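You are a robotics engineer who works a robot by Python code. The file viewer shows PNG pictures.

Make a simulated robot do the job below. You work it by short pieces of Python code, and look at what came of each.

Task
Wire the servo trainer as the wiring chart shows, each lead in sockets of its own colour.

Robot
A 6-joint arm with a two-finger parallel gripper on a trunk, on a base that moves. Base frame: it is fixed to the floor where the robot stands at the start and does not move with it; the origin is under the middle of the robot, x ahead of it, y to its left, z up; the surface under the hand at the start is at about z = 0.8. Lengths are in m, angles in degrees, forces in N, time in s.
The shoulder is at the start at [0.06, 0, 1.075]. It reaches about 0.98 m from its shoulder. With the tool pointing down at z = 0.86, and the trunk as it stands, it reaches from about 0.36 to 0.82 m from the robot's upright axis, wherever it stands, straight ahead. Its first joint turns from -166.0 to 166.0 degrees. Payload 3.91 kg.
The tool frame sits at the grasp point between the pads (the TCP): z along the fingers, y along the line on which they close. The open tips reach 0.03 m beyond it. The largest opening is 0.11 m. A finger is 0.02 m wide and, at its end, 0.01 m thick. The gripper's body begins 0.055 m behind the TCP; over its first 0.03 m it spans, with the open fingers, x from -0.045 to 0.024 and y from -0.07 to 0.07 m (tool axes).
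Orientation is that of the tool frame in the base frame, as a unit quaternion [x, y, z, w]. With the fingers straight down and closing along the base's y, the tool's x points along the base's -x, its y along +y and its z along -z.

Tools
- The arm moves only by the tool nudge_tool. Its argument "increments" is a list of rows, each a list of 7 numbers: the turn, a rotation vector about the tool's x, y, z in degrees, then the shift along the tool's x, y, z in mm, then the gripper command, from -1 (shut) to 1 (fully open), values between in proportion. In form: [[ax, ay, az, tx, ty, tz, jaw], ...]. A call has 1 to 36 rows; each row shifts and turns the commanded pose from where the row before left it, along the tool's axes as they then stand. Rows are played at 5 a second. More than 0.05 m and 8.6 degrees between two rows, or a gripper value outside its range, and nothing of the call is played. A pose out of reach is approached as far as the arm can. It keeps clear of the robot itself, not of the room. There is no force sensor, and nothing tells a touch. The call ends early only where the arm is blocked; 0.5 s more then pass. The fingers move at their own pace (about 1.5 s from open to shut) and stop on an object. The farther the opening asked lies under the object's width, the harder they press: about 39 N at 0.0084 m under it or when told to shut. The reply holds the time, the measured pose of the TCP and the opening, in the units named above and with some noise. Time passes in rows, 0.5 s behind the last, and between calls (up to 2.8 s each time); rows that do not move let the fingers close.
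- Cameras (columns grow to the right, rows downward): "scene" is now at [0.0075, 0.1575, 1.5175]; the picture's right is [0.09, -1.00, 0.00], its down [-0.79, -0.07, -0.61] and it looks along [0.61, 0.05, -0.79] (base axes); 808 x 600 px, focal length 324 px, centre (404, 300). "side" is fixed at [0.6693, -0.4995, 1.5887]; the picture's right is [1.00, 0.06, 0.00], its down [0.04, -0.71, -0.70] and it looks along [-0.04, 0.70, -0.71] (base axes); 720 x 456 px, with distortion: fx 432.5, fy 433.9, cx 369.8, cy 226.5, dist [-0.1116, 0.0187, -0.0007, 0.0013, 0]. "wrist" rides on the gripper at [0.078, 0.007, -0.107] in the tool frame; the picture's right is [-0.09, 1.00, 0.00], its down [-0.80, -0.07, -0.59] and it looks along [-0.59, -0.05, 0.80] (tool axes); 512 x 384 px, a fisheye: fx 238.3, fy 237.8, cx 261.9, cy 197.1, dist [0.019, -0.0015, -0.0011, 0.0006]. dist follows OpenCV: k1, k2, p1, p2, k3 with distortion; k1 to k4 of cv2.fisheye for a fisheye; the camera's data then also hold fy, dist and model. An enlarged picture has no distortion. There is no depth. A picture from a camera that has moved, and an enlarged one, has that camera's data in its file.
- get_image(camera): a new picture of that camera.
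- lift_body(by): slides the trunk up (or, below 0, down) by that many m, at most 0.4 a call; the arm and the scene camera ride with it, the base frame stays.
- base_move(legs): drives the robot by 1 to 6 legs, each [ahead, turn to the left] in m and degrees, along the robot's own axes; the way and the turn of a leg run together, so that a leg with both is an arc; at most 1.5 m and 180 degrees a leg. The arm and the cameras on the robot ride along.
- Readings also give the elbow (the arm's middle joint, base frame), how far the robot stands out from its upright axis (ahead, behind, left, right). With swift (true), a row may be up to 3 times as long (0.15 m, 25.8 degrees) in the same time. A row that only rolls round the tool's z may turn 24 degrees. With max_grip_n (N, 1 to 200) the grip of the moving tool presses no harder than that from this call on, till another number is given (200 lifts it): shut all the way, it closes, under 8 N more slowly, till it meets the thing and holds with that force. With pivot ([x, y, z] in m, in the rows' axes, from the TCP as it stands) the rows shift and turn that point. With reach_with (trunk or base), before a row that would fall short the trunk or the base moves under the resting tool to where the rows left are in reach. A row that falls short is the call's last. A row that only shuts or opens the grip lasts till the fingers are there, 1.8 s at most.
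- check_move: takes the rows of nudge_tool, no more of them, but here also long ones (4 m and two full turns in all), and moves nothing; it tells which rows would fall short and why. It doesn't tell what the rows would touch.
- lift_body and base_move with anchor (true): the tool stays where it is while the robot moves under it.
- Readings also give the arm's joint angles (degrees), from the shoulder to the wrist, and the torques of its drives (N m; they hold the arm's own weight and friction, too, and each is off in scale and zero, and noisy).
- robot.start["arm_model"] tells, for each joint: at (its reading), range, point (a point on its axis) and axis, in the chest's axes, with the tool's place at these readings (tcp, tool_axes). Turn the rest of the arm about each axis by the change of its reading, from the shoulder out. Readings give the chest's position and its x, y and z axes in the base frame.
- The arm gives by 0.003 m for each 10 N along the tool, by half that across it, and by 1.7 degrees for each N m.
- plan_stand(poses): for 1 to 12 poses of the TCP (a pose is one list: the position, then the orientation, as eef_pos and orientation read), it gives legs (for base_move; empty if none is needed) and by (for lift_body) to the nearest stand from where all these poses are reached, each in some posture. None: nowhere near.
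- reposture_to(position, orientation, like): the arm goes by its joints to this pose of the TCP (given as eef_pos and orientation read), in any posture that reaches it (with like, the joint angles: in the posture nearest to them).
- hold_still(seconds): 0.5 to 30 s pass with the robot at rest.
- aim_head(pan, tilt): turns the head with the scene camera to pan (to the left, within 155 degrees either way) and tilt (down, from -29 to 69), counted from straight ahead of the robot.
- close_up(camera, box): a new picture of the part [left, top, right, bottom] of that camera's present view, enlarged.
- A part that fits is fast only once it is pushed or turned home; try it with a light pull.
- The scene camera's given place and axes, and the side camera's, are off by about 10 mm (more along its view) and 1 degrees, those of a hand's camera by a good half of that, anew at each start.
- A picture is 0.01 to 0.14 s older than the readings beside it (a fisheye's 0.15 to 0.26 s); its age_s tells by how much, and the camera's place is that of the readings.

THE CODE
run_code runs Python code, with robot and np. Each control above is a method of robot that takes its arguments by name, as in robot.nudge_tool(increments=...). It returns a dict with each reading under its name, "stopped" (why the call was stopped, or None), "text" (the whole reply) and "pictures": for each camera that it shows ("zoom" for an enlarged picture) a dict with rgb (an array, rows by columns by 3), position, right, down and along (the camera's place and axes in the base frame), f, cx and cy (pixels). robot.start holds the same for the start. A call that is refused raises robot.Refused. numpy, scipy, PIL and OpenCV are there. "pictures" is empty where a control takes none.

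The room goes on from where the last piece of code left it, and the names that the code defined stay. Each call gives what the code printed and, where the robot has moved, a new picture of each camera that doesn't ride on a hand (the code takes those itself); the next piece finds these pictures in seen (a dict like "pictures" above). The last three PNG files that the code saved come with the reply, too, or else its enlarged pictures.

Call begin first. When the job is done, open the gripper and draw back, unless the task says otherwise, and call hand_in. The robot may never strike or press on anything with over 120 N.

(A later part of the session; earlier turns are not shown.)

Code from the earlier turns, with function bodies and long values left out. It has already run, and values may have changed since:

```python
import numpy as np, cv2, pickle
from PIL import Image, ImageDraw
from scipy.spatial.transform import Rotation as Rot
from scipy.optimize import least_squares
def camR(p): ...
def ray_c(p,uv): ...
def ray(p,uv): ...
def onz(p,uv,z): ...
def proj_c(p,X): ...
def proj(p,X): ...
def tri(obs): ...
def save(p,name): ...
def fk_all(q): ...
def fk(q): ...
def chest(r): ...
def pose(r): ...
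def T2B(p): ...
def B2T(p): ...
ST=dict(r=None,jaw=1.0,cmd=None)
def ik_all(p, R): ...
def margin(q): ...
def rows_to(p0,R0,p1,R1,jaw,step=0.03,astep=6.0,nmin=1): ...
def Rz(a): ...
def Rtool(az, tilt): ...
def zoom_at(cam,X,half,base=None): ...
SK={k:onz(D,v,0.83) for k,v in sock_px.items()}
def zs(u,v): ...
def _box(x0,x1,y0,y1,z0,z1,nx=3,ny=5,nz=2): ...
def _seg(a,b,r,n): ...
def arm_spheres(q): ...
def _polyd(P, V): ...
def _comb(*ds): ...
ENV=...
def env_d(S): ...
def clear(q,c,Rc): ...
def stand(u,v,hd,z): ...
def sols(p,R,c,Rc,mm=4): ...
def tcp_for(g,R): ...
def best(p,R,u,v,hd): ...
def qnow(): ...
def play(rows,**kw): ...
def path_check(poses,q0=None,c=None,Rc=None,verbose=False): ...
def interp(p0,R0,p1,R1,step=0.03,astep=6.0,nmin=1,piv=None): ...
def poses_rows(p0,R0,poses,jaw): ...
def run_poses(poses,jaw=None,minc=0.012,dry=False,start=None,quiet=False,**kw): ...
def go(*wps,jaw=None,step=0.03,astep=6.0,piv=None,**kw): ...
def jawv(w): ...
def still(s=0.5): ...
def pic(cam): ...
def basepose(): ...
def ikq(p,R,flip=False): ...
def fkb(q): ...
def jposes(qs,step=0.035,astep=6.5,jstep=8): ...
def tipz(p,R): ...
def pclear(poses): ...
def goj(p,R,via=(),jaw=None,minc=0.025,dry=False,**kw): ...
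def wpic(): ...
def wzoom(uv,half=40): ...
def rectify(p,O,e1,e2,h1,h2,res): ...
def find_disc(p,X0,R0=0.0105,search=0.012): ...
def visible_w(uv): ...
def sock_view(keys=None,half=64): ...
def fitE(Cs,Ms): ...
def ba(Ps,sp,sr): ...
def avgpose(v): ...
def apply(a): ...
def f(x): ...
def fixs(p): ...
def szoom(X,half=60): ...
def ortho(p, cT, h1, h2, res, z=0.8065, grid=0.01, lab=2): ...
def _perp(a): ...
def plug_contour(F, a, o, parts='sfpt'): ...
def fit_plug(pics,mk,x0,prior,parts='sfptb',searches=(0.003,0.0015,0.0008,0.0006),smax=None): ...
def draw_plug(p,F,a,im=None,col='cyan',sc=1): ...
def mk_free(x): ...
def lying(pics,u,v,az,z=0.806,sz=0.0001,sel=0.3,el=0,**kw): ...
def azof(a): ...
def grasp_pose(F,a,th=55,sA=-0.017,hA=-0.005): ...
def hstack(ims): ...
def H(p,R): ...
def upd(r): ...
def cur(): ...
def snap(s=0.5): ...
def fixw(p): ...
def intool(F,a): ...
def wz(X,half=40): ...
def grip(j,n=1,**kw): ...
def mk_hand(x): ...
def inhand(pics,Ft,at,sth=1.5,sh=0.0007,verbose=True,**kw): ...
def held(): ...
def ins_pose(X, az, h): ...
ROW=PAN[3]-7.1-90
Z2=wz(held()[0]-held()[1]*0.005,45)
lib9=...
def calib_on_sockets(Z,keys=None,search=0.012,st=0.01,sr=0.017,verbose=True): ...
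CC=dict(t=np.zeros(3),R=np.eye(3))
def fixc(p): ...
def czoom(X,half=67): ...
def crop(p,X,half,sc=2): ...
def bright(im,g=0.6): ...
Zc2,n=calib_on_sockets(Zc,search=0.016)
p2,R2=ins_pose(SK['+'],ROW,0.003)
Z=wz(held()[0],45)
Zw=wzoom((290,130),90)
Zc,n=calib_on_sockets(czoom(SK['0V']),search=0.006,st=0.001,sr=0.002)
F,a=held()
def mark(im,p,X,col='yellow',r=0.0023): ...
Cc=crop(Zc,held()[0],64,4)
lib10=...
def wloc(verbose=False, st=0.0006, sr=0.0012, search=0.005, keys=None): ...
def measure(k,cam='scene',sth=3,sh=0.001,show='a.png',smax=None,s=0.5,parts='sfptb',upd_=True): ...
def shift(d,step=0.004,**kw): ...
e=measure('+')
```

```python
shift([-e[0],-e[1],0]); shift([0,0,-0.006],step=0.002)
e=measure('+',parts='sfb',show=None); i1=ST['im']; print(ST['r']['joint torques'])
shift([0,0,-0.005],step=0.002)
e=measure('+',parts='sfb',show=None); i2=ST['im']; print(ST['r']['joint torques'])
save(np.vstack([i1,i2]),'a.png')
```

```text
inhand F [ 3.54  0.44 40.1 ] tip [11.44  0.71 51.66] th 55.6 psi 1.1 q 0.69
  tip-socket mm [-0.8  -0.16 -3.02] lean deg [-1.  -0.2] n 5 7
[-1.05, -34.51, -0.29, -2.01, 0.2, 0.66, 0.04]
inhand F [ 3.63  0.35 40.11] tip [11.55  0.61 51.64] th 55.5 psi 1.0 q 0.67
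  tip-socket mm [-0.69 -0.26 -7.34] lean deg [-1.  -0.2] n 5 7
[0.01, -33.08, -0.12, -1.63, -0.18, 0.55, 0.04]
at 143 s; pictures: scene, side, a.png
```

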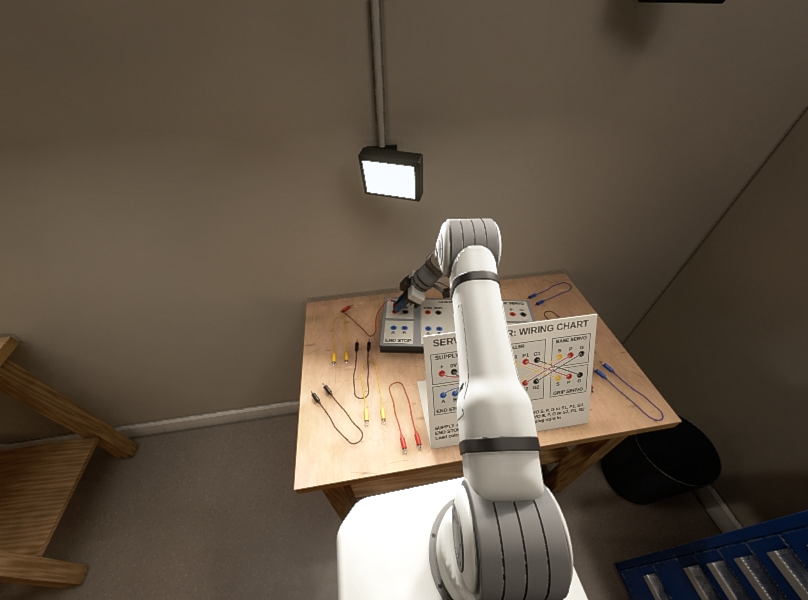

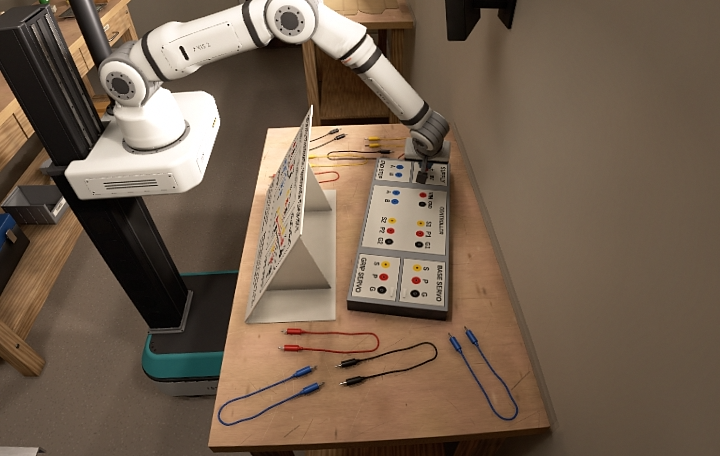

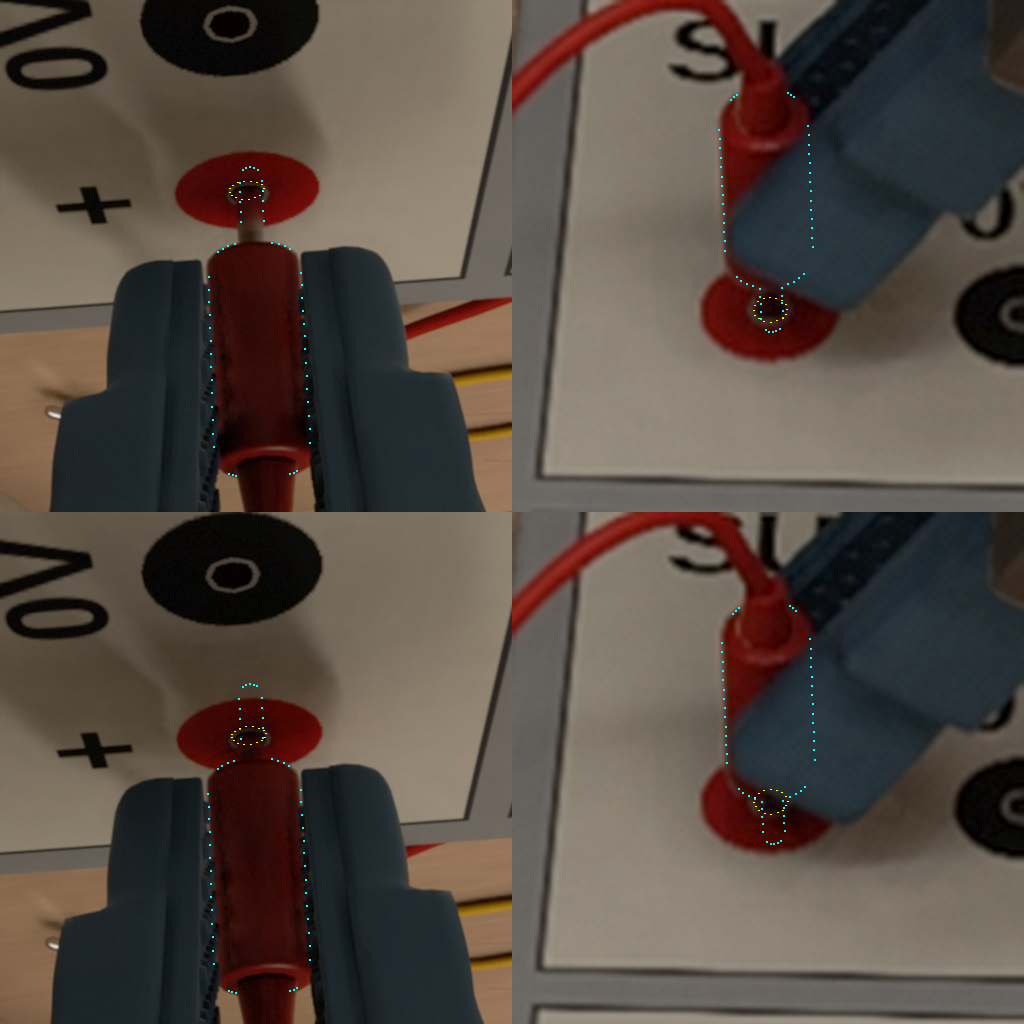

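```python
ims=[]
for dz in (0.0067,0.002,0.0015):
    shift([0,0,-dz],step=0.002)
    e=measure('+',parts='sfb',show=None); ims.append(ST['im']); print(ST['r']['joint torques'])
save(np.vstack([ims[0],ims[2]]),'a.png')
```

```text
inhand F [ 3.75  0.33 39.83] tip [11.77  0.39 51.3 ] th 55.0 psi 0.2 q 0.65
  tip-socket mm [-0.53 -0.71 -9.71] lean deg [-0.2 -0.5] n 5 7
[0.98, -27.43, 0.06, -0.2, -1.01, -0.05, -0.01]
inhand F [ 3.63  0.41 39.36] tip [11.68  0.33 50.81] th 54.9 psi -0.3 q 0.79
  tip-socket mm [ -0.5   -0.88 -12.79] lean deg [ 0.3 -0.8] n 4 7
[0.79, -28.96, -0.28, -0.58, -0.83, 0.04, 0.0]
inhand F [ 3.91  0.38 39.86] tip [11.99  0.57 51.29] th 54.8 psi 0.8 q 0.69
  tip-socket mm [ -0.73  -0.7  -13.96] lean deg [-0.8 -0.7] n 4 7
[-1.02, -26.89, -0.13, -0.65, -0.68, 0.14, -0.01]
at 147 s; pictures: scene, side, a.png
```

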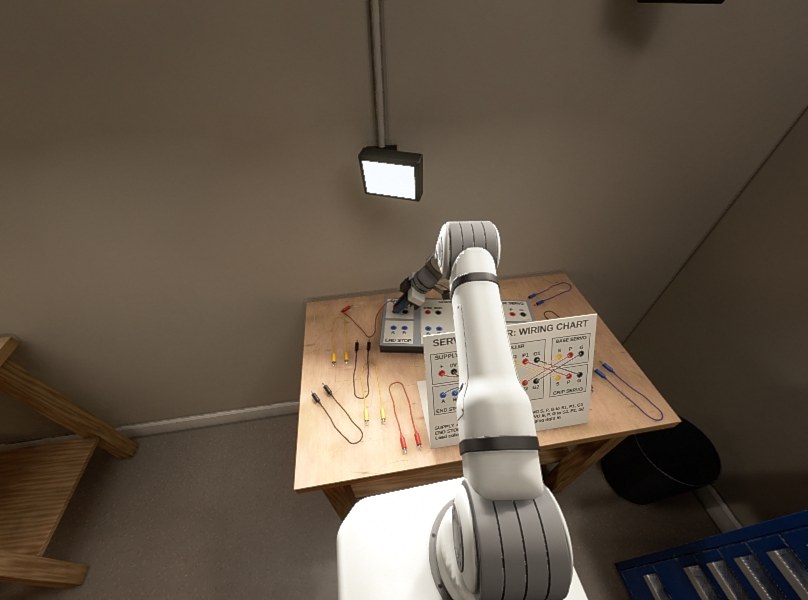

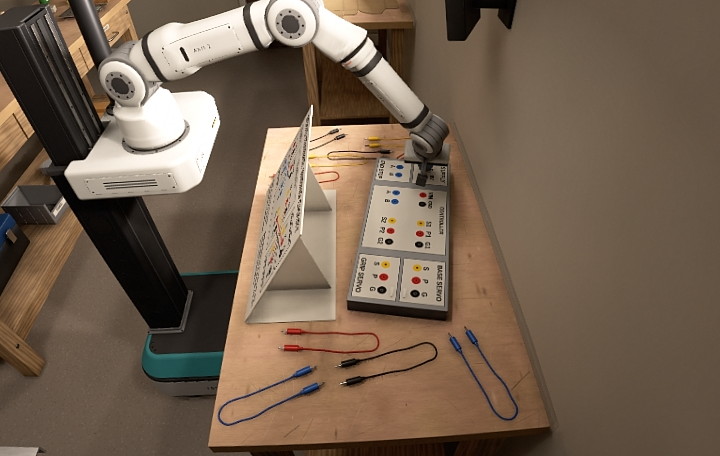

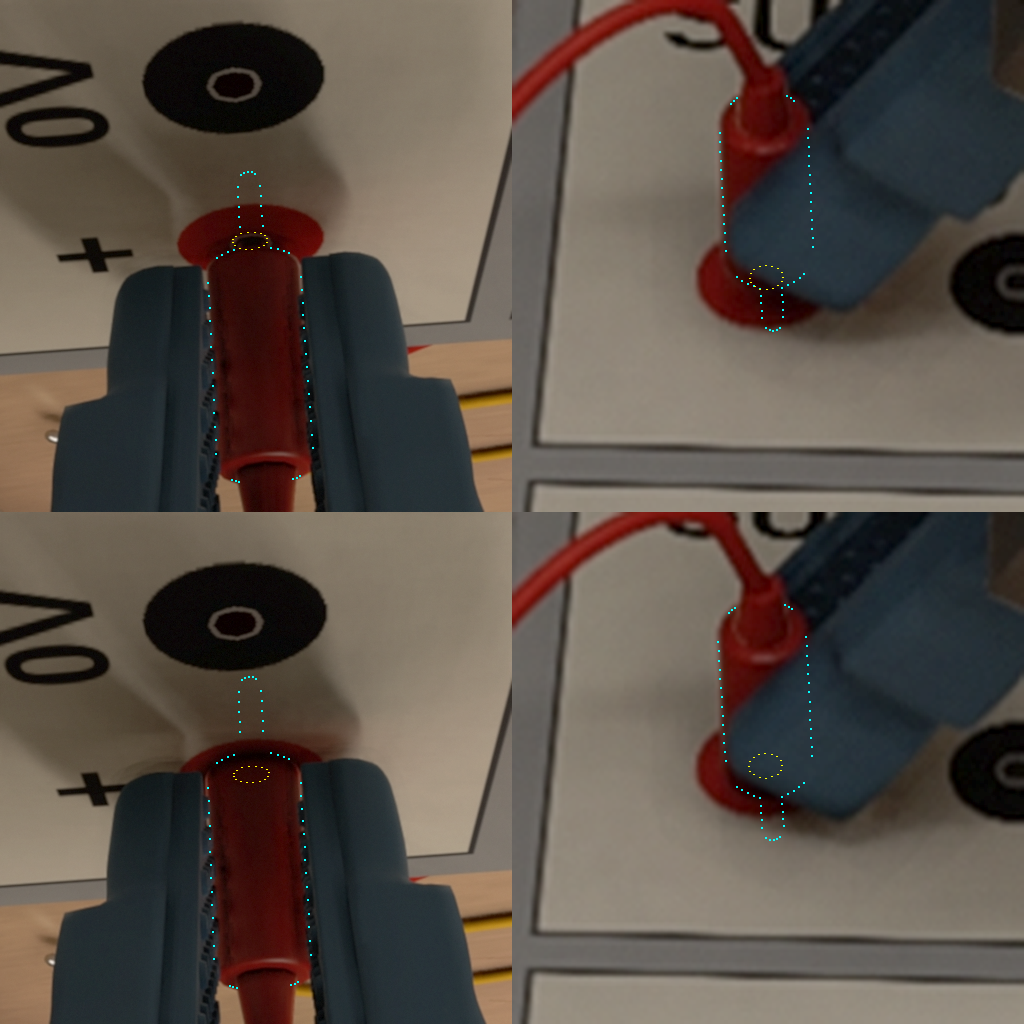

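```python
ims=[]
for dz in (0.0025,-0.007,-0.0025,0.008):
    shift([0,0,-dz],step=0.002)
    e=measure('+',parts='sfb',show=None); ims.append(ST['im'][:,:512]); print(ST['r']['joint torques'], B2T(cur()[0]))
save(hstack(ims),'a.png')
```

```text
inhand F [ 3.98  0.43 39.8 ] tip [12.15  0.54 51.17] th 54.3 psi 0.4 q 0.71
  tip-socket mm [ -0.7   -1.04 -13.88] lean deg [-0.5 -1.2] n 4 7
[-0.64, -23.36, -0.43, 0.45, -1.08, -0.36, 0.01] [0.8062 0.3501 0.8751]
inhand F [ 4.19  0.44 39.7 ] tip [12.47  0.53 50.99] th 53.7 psi 0.4 q 0.71
  tip-socket mm [ -0.79  -1.4  -13.92] lean deg [-0.8 -2. ] n 4 7
[0.55, -33.41, -0.26, -1.98, -0.17, 0.12, -0.02] [0.8065 0.3503 0.8752]
inhand F [ 4.05  0.28 39.88] tip [12.25  0.51 51.23] th 54.2 psi 0.9 q 0.69
  tip-socket mm [ -0.75  -1.07 -14.05] lean deg [-1.3 -1.9] n 4 7
[-2.59, -37.01, -0.16, -2.58, 0.63, 1.25, 0.01] [0.8064 0.3507 0.8753]
inhand F [ 5.28  0.44 41.5 ] tip [13.52  0.88 52.81] th 53.9 psi 1.8 q 0.69
  tip-socket mm [ -1.09  -1.02 -16.08] lean deg [-2.  -1.3] n 4 7
[-0.87, -26.56, 0.07, -0.16, -0.76, 0.03, -0.07] [0.8062 0.3503 0.8751]
at 152 s; pictures: scene, side
```

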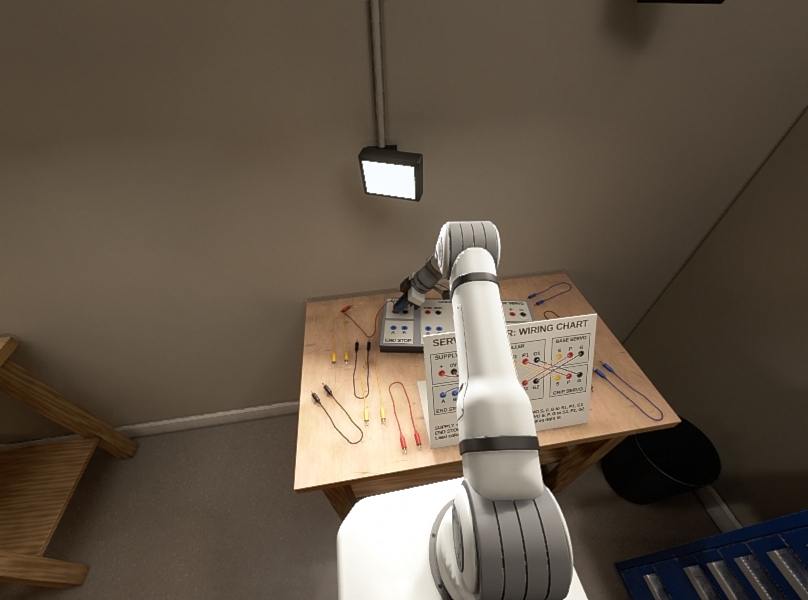

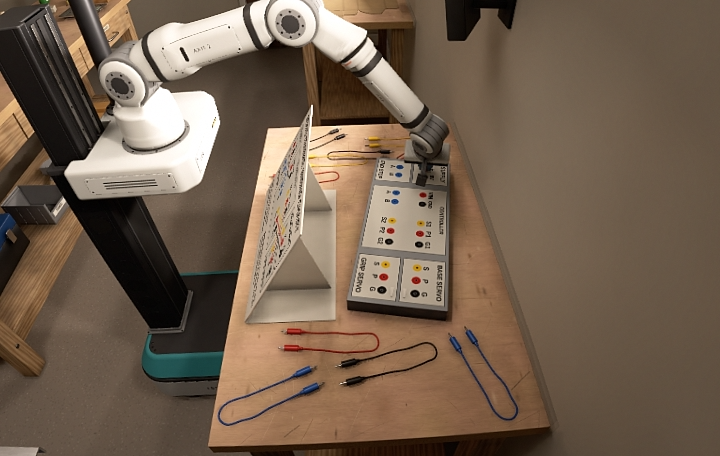

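```python
shift([0,0,0.0045]); grip(jawv(0.026))
p,R=cur(); go((p-R[:,2]*0.06,R),step=0.012)
W=snap(); wloc(); Z=wz(SK['+']+[0,0,0.015],45)
Zc,m=calib_on_sockets(czoom(T2B([0.82,0.44,0.83]),67),search=0.006,st=0.001,sr=0.002)
Zs=szoom(T2B([0.82,0.45,0.84]),70)
save(hstack([draw_plug(Z,SK['+'],np.array([0,0,-1.])),Zs]),'a.png'); save(Zc,'b.png')
```

```text
at [0.7993 0.3172 0.9242] err mm [ 0.5 -1.4  1.9] deg [ 0.15 -0.01 -0.05] open 0.0253 minclear ('panel', np.float64(0.07))
cal on ['+', '0V', 'VIN', 'EA', 'EB', 'CA'] shift mm [0. 0. 0.] dt [ 0.3  0.3 -0.3] rms 0.55
at 156 s; pictures: scene, side, a.png, b.png
```

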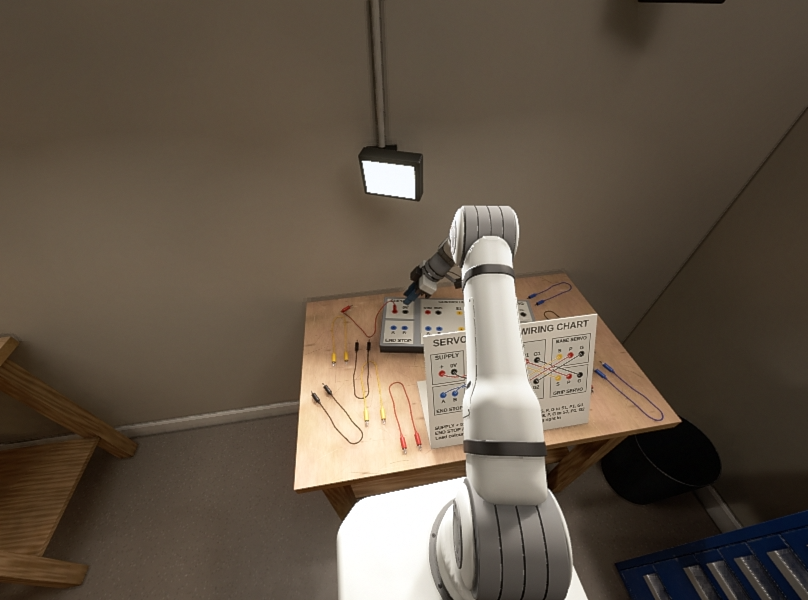

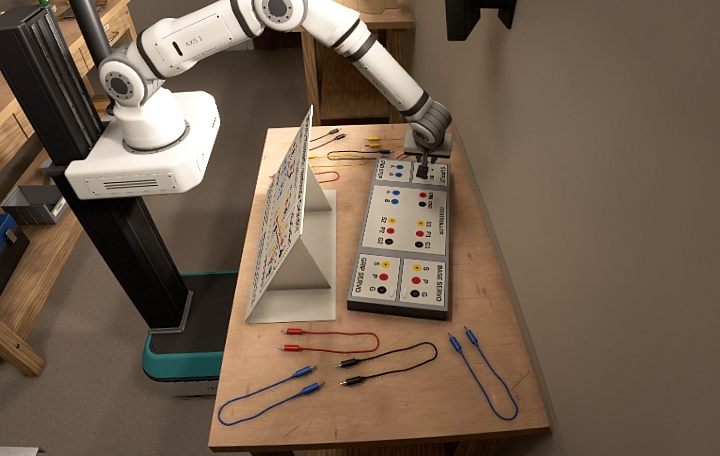

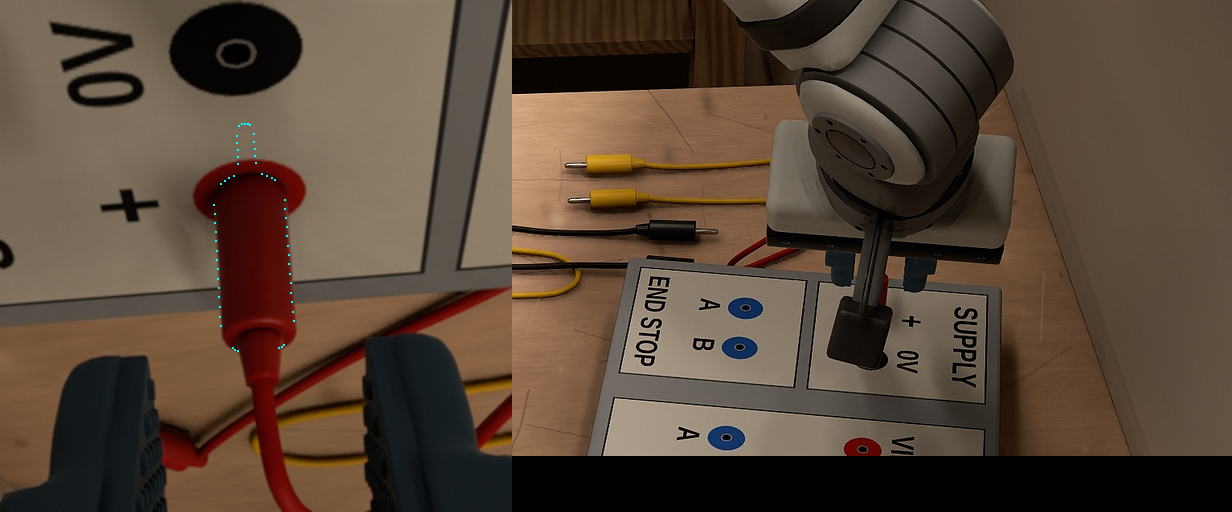

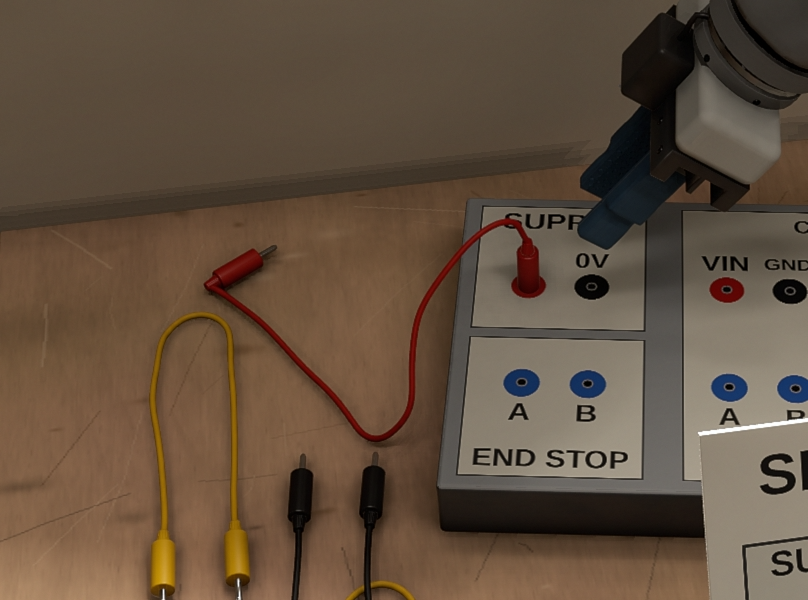

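```python
lib11=r'''
FING=np.array([[0,y,z,0.014] for y in (-0.018,0.018) for z in (0.022,0,-0.025)]+[[0.01,0,0.05,0.006]])
def clear_q(q,zone):
    c,Rc=chest(ST['r']); S=arm_spheres(q); p,R=fk(q)
    S=np.vstack([S,np.c_[FING[:,:3]@R.T+p,FING[:,3]]]); S[:,:3]=S[:,:3]@Rc.T+c
    m=min(env_d(S).values())
    if zone:
        P=B2T(S[:,:3]); m=min(m,(_comb(_polyd(P[:,:2],ENV['panel']),P[:,2]-zone)-S[:,3]).min()+0.03)
    return m
def seg_ok(a,b,zone,minc):
    n=int(np.abs(b-a).max()/4)+2
    for t in sorted(np.linspace(0,1,n),key=lambda t:abs(t-0.5)):
        if clear_q(a+(b-a)*t,zone)<minc: return False
    return True
def plan(p,R,zone=0.91,minc=0.03,N=400,seed=0):
    p0,R0=cur(); q0=ikq(p0,R0); q1=ikq(p,R)
    if q1 is None or margin(q1)<2: raise RuntimeError('no ik %s'%q1)
    m=min(clear_q(q0,zone),clear_q(q1,zone))
    if m<minc: print('end clearances',round(clear_q(q0,zone),3),round(clear_q(q1,zone),3)); minc=m-0.002
    if seg_ok(q0,q1,zone,minc): return []
    rng=np.random.default_rng(seed); w=np.array([2,2,0,1.5,0.5,0.7,0.2]); sd=np.array([10,14,0,14,25,18,10])
    def ok(q): return margin(q)>5 and q[5]>12 and q[3]>25
    for nv in (1,2):
        C=[]
        for i in range(N*nv):
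            off=rng.normal(size=7)*sd*rng.uniform(0.2,1.6)
            vs=[q0+(q1-q0)*t+off+(rng.normal(size=7)*sd*0.4 if nv>1 else 0) for t in ([rng.uniform(0.2,0.8)] if nv==1 else [rng.uniform(0,0.35),rng.uniform(0.65,1)])]
            if all(ok(v) for v in vs):
                ch=[q0]+vs+[q1]; C.append((sum(np.linalg.norm((b-a)*w) for a,b in zip(ch[:-1],ch[1:])),ch))
        C.sort(key=lambda a:a[0])
        for L,ch in C:
            if all(clear_q(v,zone)>minc for v in ch[1:-1]) and all(seg_ok(a,b,zone,minc) for a,b in zip(ch[:-1],ch[1:])): return ch[1:-1]
    raise RuntimeError('no path')
def travel(p,R,zone=0.91,minc=0.03,**kw):
    via=plan(p,R,zone,minc); return goj(p,R,via=via,minc=0.0,**kw)
def hover(u,v,az,th=55,h=0.07,w=0.026,z=0.806,**kw):
    F,a=mk_free(np.array([u,v,z,np.radians(az)/20,0])); p,R=grasp_pose(F,a,th)
    travel(p+[0,0,h],R,jaw=jawv(w),**kw); ST['th']=th
    W=snap(); Z=wz(F-a*0.012,50); ST['Z']=Z; ST['F'],ST['a']=F,a
    return hstack([bright(W,0.8),bright(ortho(Z,B2T(F-a*0.012),0.05,0.05,0.0002,z=z),0.7)])
def refit(u=None,v=None,az=None,z=None,cam=None,half=40,wide=False,sz=None,sel=None,el=0):
    F,a=ST['F'],ST['a']; f=B2T(F)
    u=f[0] if u is None else u; v=f[1] if v is None else v; az=azof(a) if az is None else az; z=0.806 if z is None else z
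    F,a=mk_free(np.array([u,v,z,np.radians(az)/20,0])); pics=[wz(F-a*0.01,half)]
    if cam=='side': pics.append(szoom(F))
    if cam=='scene': pics.append(czoom(F))
    kw=dict(searches=(0.006,0.004,0.003,0.0015,0.0008,0.0006)) if wide else {}
    F,a=lying(pics,u,v,az,z=z,sz=sz or (0.001 if cam else 0.0002),sel=sel or (2 if cam else 0.7),el=el,**kw); ST['F'],ST['a']=F,a
    ims=[draw_plug(pics[0],F,a)]
    if cam: Cc=crop(pics[1],F-a*0.01,85,3); ims.append(draw_plug(Cc,F,a))
    return bright(hstack(ims),0.7)
def take(cam=None,lift=0.04,z=None,hA=-0.005,sA=-0.017,**kw):
    p,R=grasp_pose(ST['F'],ST['a'],ST['th'],hA=hA,sA=sA); go((p+[0,0,0.012],R),step=0.015,minc=0.008,quiet=True)
    snap(); i0=refit(cam=cam,z=z,**kw); F,a=ST['F'],ST['a']
    p,R=grasp_pose(F,a,ST['th'],hA=hA,sA=sA); d=p-cur()[0]
    if np.linalg.norm(d[:2])>0.005: save(i0,'a.png'); raise RuntimeError('fit moved')
    go((p+[0,0,0.006],R),(p,R),step=0.004,minc=0.008,quiet=True)
    Ft,at=R.T@(F-p),R.T@a; Ft[1]=0; at[1]=0; at/=np.linalg.norm(at)
    r=grip(-1); print('opening',r['opening'])
    if not 0.009<r['opening']<0.0135: raise RuntimeError('bad grip')
    snap(); Z=wz(F-a*0.01,40); ST['Ft'],ST['at']=inhand([Z],Ft,at); i1=bright(draw_plug(Z,*held()),0.7)
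    if lift: shift([0,0,lift],step=0.01)
    return hstack([i0,i1])
'''
open('lib11.py','w').write(lib11); exec(lib11)
print(B2T(onz(Zc,[(260,257),(218,281)],0.806)))
f=B2T(onz(Zc,[(260,257),(218,281)],0.806)); d=f[0]-f[1]; az=np.degrees(np.arctan2(d[1],d[0])); print(az)
im=hover(f[0][0],f[0][1],az); im2=refit(cam='side',wide=True)
save(im,'a.png'); save(im2,'b.png')
```

```text
[[0.8904 0.5182 0.806 ]
 [0.8752 0.5433 0.806 ]]
-58.86182639976568
end clearances -0.01 0.033
Traceback (most recent call last):
  File "code37", line 69, in <module>
    im=hover(f[0][0],f[0][1],az); im2=refit(cam='side',wide=True)
RuntimeError: clear -0.002 {'ok': True, 'mm': np.float64(29.6), 'jump': np.float64(5.8), 'cl': {'chart': np.float64(0.109), 'wall': np.float64(0.015), 'lamp': np.float64(-0.002), 'panel': np.float64(0.096), 'table': np.float64(0.092)}, 'q': array([-28.2,  87. ,   0. ,  31.6, -59.2,  72.5, -66.9])}
at 156 s; pictures: none, as the robot has not moved
```

```python
lib12=r'''
def clear2(q):
    c,Rc=chest(ST['r']); S=arm_spheres(q); p,R=fk(q)
    S=np.vstack([S,np.c_[FING[:,:3]@R.T+p,FING[:,3]]]); S[:,:3]=S[:,:3]@Rc.T+c
    P=B2T(S[:,:3]); e=env_d(S)
    return np.array([e['chart'],e['wall'],e['lamp'],e['panel'],e['table'],(_comb(_polyd(P[:,:2],ENV['panel']),P[:,2]-ST['zone'])-S[:,3]).min()])
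def seg_ok(a,b,need):
    n=int(np.abs(b-a).max()/4)+2
    for t in sorted(np.linspace(0,1,n),key=lambda t:abs(t-0.5)):
        if (clear2(a+(b-a)*t)<need).any(): return False
    return True
def plan(p,R,zone=0.91,minc=0.03,N=400,seed=0):
    ST['zone']=zone
    p0,R0=cur(); q0=ikq(p0,R0); q1=ikq(p,R)
    if q1 is None or margin(q1)<2: raise RuntimeError('no ik %s'%q1)
    need=np.array([minc]*3+[0.03,0.03,0.0]); m=np.minimum(clear2(q0),clear2(q1))
    if (m<need).any(): print('end clearances',clear2(q0).round(3),clear2(q1).round(3)); need=np.minimum(need,m-0.002)
    if need[:5].min()<0.008: raise RuntimeError('end too close')
    if seg_ok(q0,q1,need): return []
    rng=np.random.default_rng(seed); w=np.array([2,2,0,1.5,0.5,0.7,0.2]); sd=np.array([10,14,0,14,25,18,10])
    def ok(q): return margin(q)>5 and q[5]>12 and q[3]>25
    for nv in (1,2):
        C=[]
        for i in range(N*nv):
            off=rng.normal(size=7)*sd*rng.uniform(0.2,1.6)
            vs=[q0+(q1-q0)*t+off+(rng.normal(size=7)*sd*0.4 if nv>1 else 0) for t in ([rng.uniform(0.2,0.8)] if nv==1 else [rng.uniform(0,0.35),rng.uniform(0.65,1)])]
            if all(ok(v) for v in vs):
                ch=[q0]+vs+[q1]; C.append((sum(np.linalg.norm((b-a)*w) for a,b in zip(ch[:-1],ch[1:])),ch))
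        C.sort(key=lambda a:a[0])
        for L,ch in C:
            if all((clear2(v)>=need).all() for v in ch[1:-1]) and all(seg_ok(a,b,need) for a,b in zip(ch[:-1],ch[1:])): return ch[1:-1]
    raise RuntimeError('no path')
def travel(p,R,zone=0.91,minc=0.03,**kw):
    via=plan(p,R,zone,minc); return goj(p,R,via=via,minc=-0.05,**kw)
def trunk(z):
    by=z-ST['r']['chest position'][2]; r=upd(robot.lift_body(by=float(by),anchor=True)); print('trunk',r['chest position'][2],r['stopped'])
'''
open('lib12.py','w').write(lib12); exec(lib12)
shift(T2B([-0.04,0,0.035]),step=0.02)
trunk(1.09)
im=hover(f[0][0],f[0][1],az); im2=refit(cam='side',wide=True)
save(im,'a.png'); save(im2,'b.png'); print(qnow())
```

```text
trunk 1.092 None
end clearances [ 0.143  0.123  0.065  0.065  0.105 -0.005] [0.115 0.033 0.17  0.113 0.07  0.107]
at [0.8699 0.5482 0.8949] err mm [-1.9 -0.7 -1.5] deg [-0.37  0.03 -0.21] open 0.0253 minclear ('wall', np.float64(0.033))
plug [0.891  0.5193 0.8063] az -58.2 el -0.5 q 0.90
[-28.3  76.3   0.   41.1 -58.8  73.2 -68.4]
at 165 s; pictures: scene, side, a.png, b.png
```

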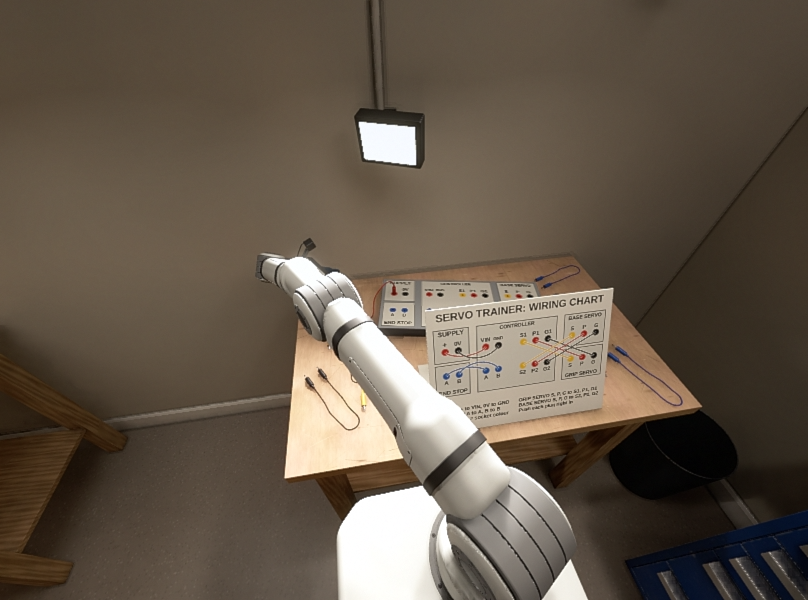

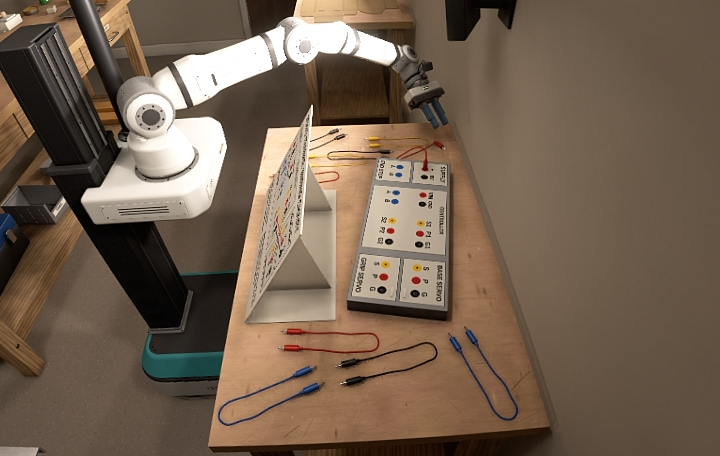

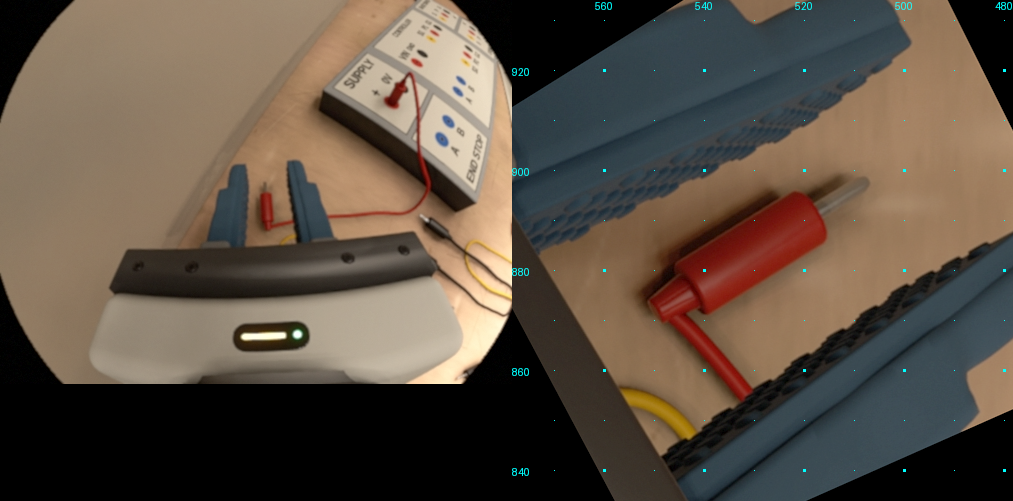

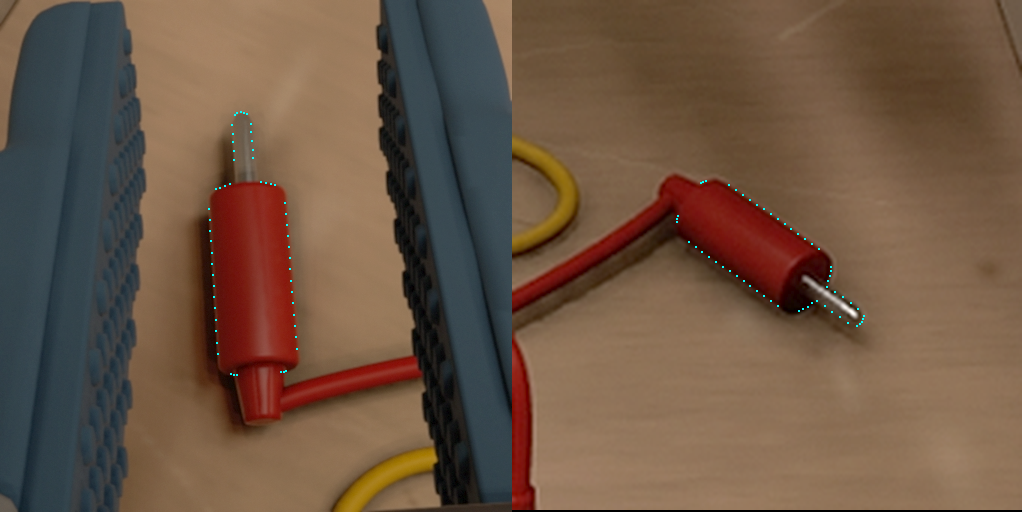

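```python
def hp(uvz,az,tilt):
    # pose that puts the held plug's front face at table point uvz
    R=Rtool(az,tilt); return T2B(uvz)-R@ST['Ft'],R
def look(X=None,half=90,name='c.png',cam='scene'):
    X=SK['VIN'] if X is None else X
    Z=czoom(X,half) if cam=='scene' else szoom(X,half); save(Z,name); return Z
im=take(cam='side',lift=0.06); save(im,'a.png')
wps=[hp([0.855,0.46,0.93],-80,55),hp([0.85,0.20,0.93],-90,55)]
go(*wps,piv=ST['Ft'],dry=True)
go(*wps,piv=ST['Ft'],step=0.02)
still(1); look(name='b.png'); look(cam='side',half=110)
```

```text
plug [0.8911 0.5193 0.8063] az -58.4 el -0.5 q 0.85
opening 0.0108
inhand F [ 3.66  0.08 41.93] tip [11.49  0.17 53.53] th 56.0 psi 0.4 q 0.82
{'ok': True, 'mm': np.float64(23.4), 'jump': np.float64(6.3), 'cl': {'chart': np.float64(0.082), 'wall': np.float64(0.028), 'lamp': np.float64(0.051), 'panel': np.float64(0.107), 'table': np.float64(0.098)}, 'q': array([ -5. ,  66. ,   0. ,  54. , -56.6,  77.5, -61.9])}
at [0.8534 0.2365 0.9526] err mm [3.3 0.1 1.5] deg [-0.08 -0.28 -0.06] open 0.0108 minclear ('wall', np.float64(0.028))
at 176 s; pictures: scene, side, a.png, b.png, c.png
```

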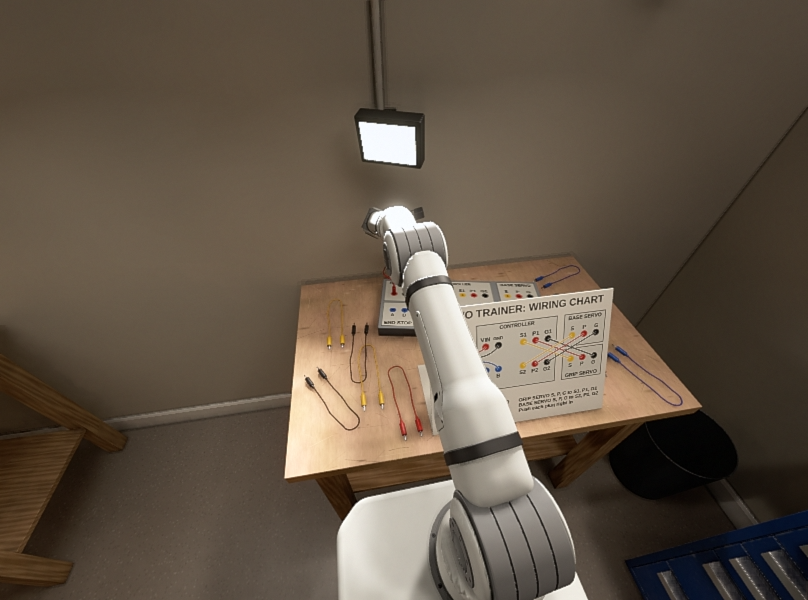

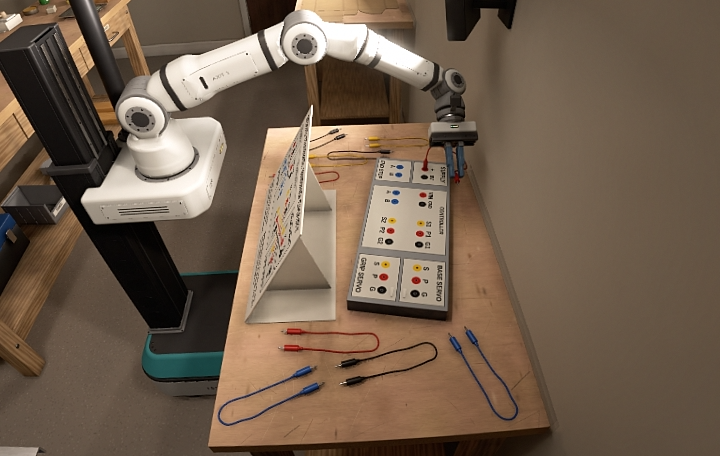

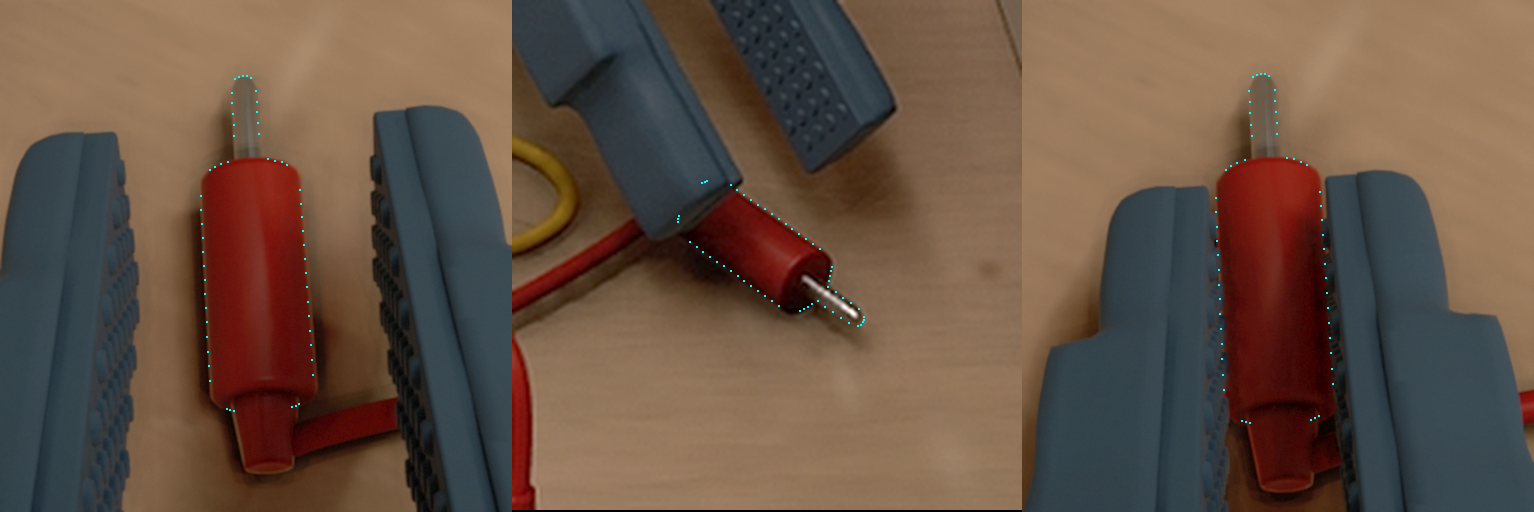

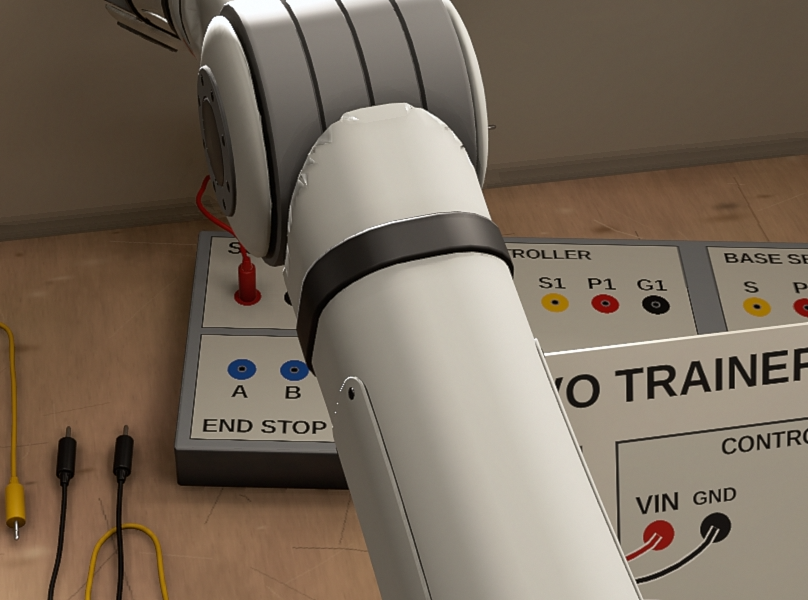

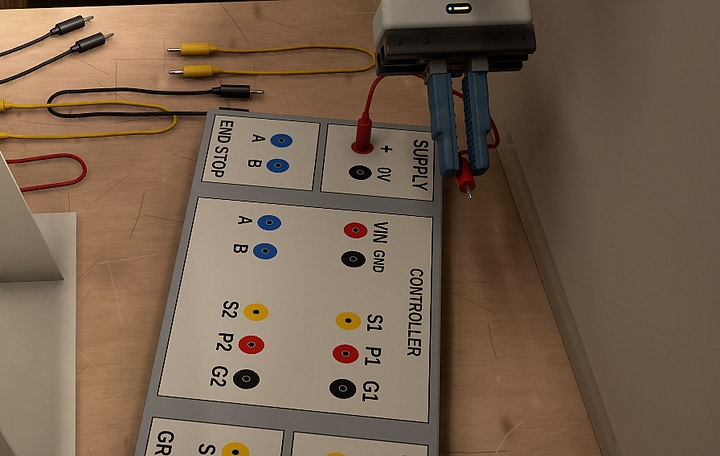

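```python
tipT=lambda: ST['Ft']+ST['at']*0.014
trunk(1.175)
wps=[hp([0.79,0.17,0.91],-95,40),ins_pose(T2B([0.78,0.18,0.84]),ROW,0.035),ins_pose(SK['VIN'],ROW,0.02)]
go(*wps,piv=tipT(),dry=True)
go(*wps,piv=tipT(),step=0.02,astep=5,minc=0.025)
e=measure('VIN',sth=5); look(name='b.png',half=70); print(qnow())
```

```text
trunk 1.1708 None
{'ok': True, 'mm': np.float64(44.2), 'jump': np.float64(8.1), 'cl': {'chart': np.float64(0.126), 'wall': np.float64(0.042), 'lamp': np.float64(0.018), 'panel': np.float64(0.099), 'table': np.float64(0.139)}, 'q': array([  18.5,   62.9,    0. ,   72.7,   41.9,   56.5, -123.9])}
Traceback (most recent call last):
  File "code40", line 6, in <module>
    go(*wps,piv=tipT(),step=0.02,astep=5,minc=0.025)
    ~~^^^^^^^^^^^^^^^^^^^^^^^^^^^^^^^^^^^^^^^^^^^^^^
RuntimeError: path {'ok': True, 'mm': np.float64(43.0), 'jump': np.float64(6.6), 'cl': {'chart': np.float64(0.121), 'wall': np.float64(0.038), 'lamp': np.float64(0.018), 'panel': np.float64(0.099), 'table': np.float64(0.139)}, 'q': array([  18.5,   62.9,    0. ,   72.7,   41.9,   56.5, -123.9])}
at 178 s; pictures: scene, side
```

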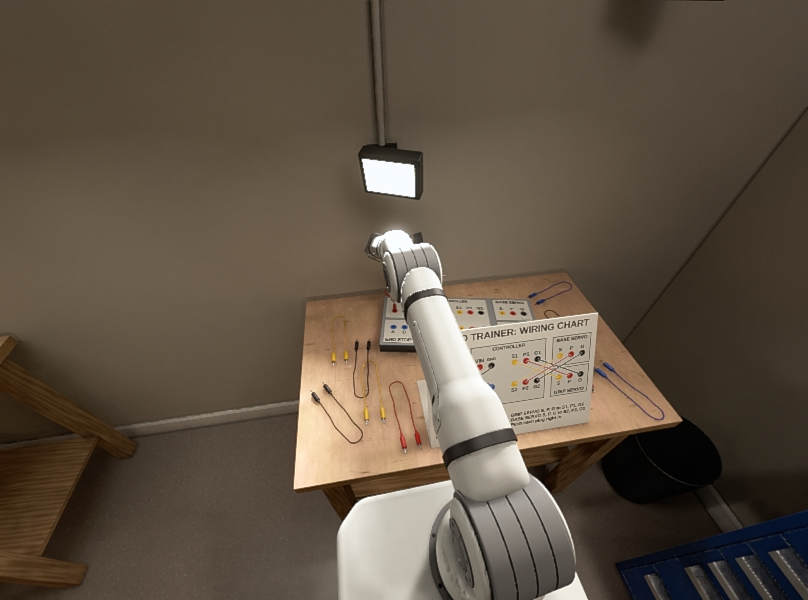

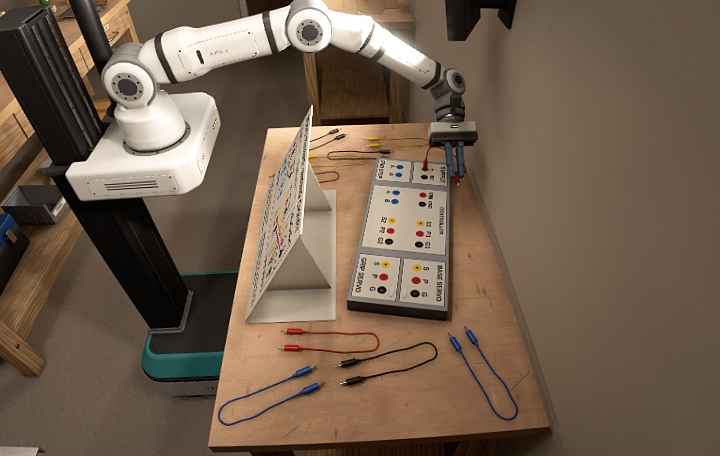

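```python
wps=[hp([0.78,0.17,0.89],-95,48),ins_pose(T2B([0.77,0.17,0.84]),ROW,0.025),ins_pose(SK['VIN'],ROW,0.02)]
go(*wps,piv=tipT(),step=0.02,astep=5,minc=0.025)
e=measure('VIN',sth=5); look(name='b.png',half=70); print(qnow())
```

```text
at [0.7836 0.2426 0.911 ] err mm [-0.7  0.6  0.3] deg [-0.2   0.22 -0.35] open 0.0108 minclear ('wall', np.float64(0.037))
inhand F [ 4.3   0.17 40.67] tip [12.36  0.23 52.11] th 54.8 psi 0.3 q 0.82
  tip-socket mm [-1.04 -1.57 21.63] lean deg [-0.2 -1.2] n 4 11
[  18.7   63.     0.    72.6   41.6   56.7 -124.1]
at 184 s; pictures: scene, side, a.png, b.png
```

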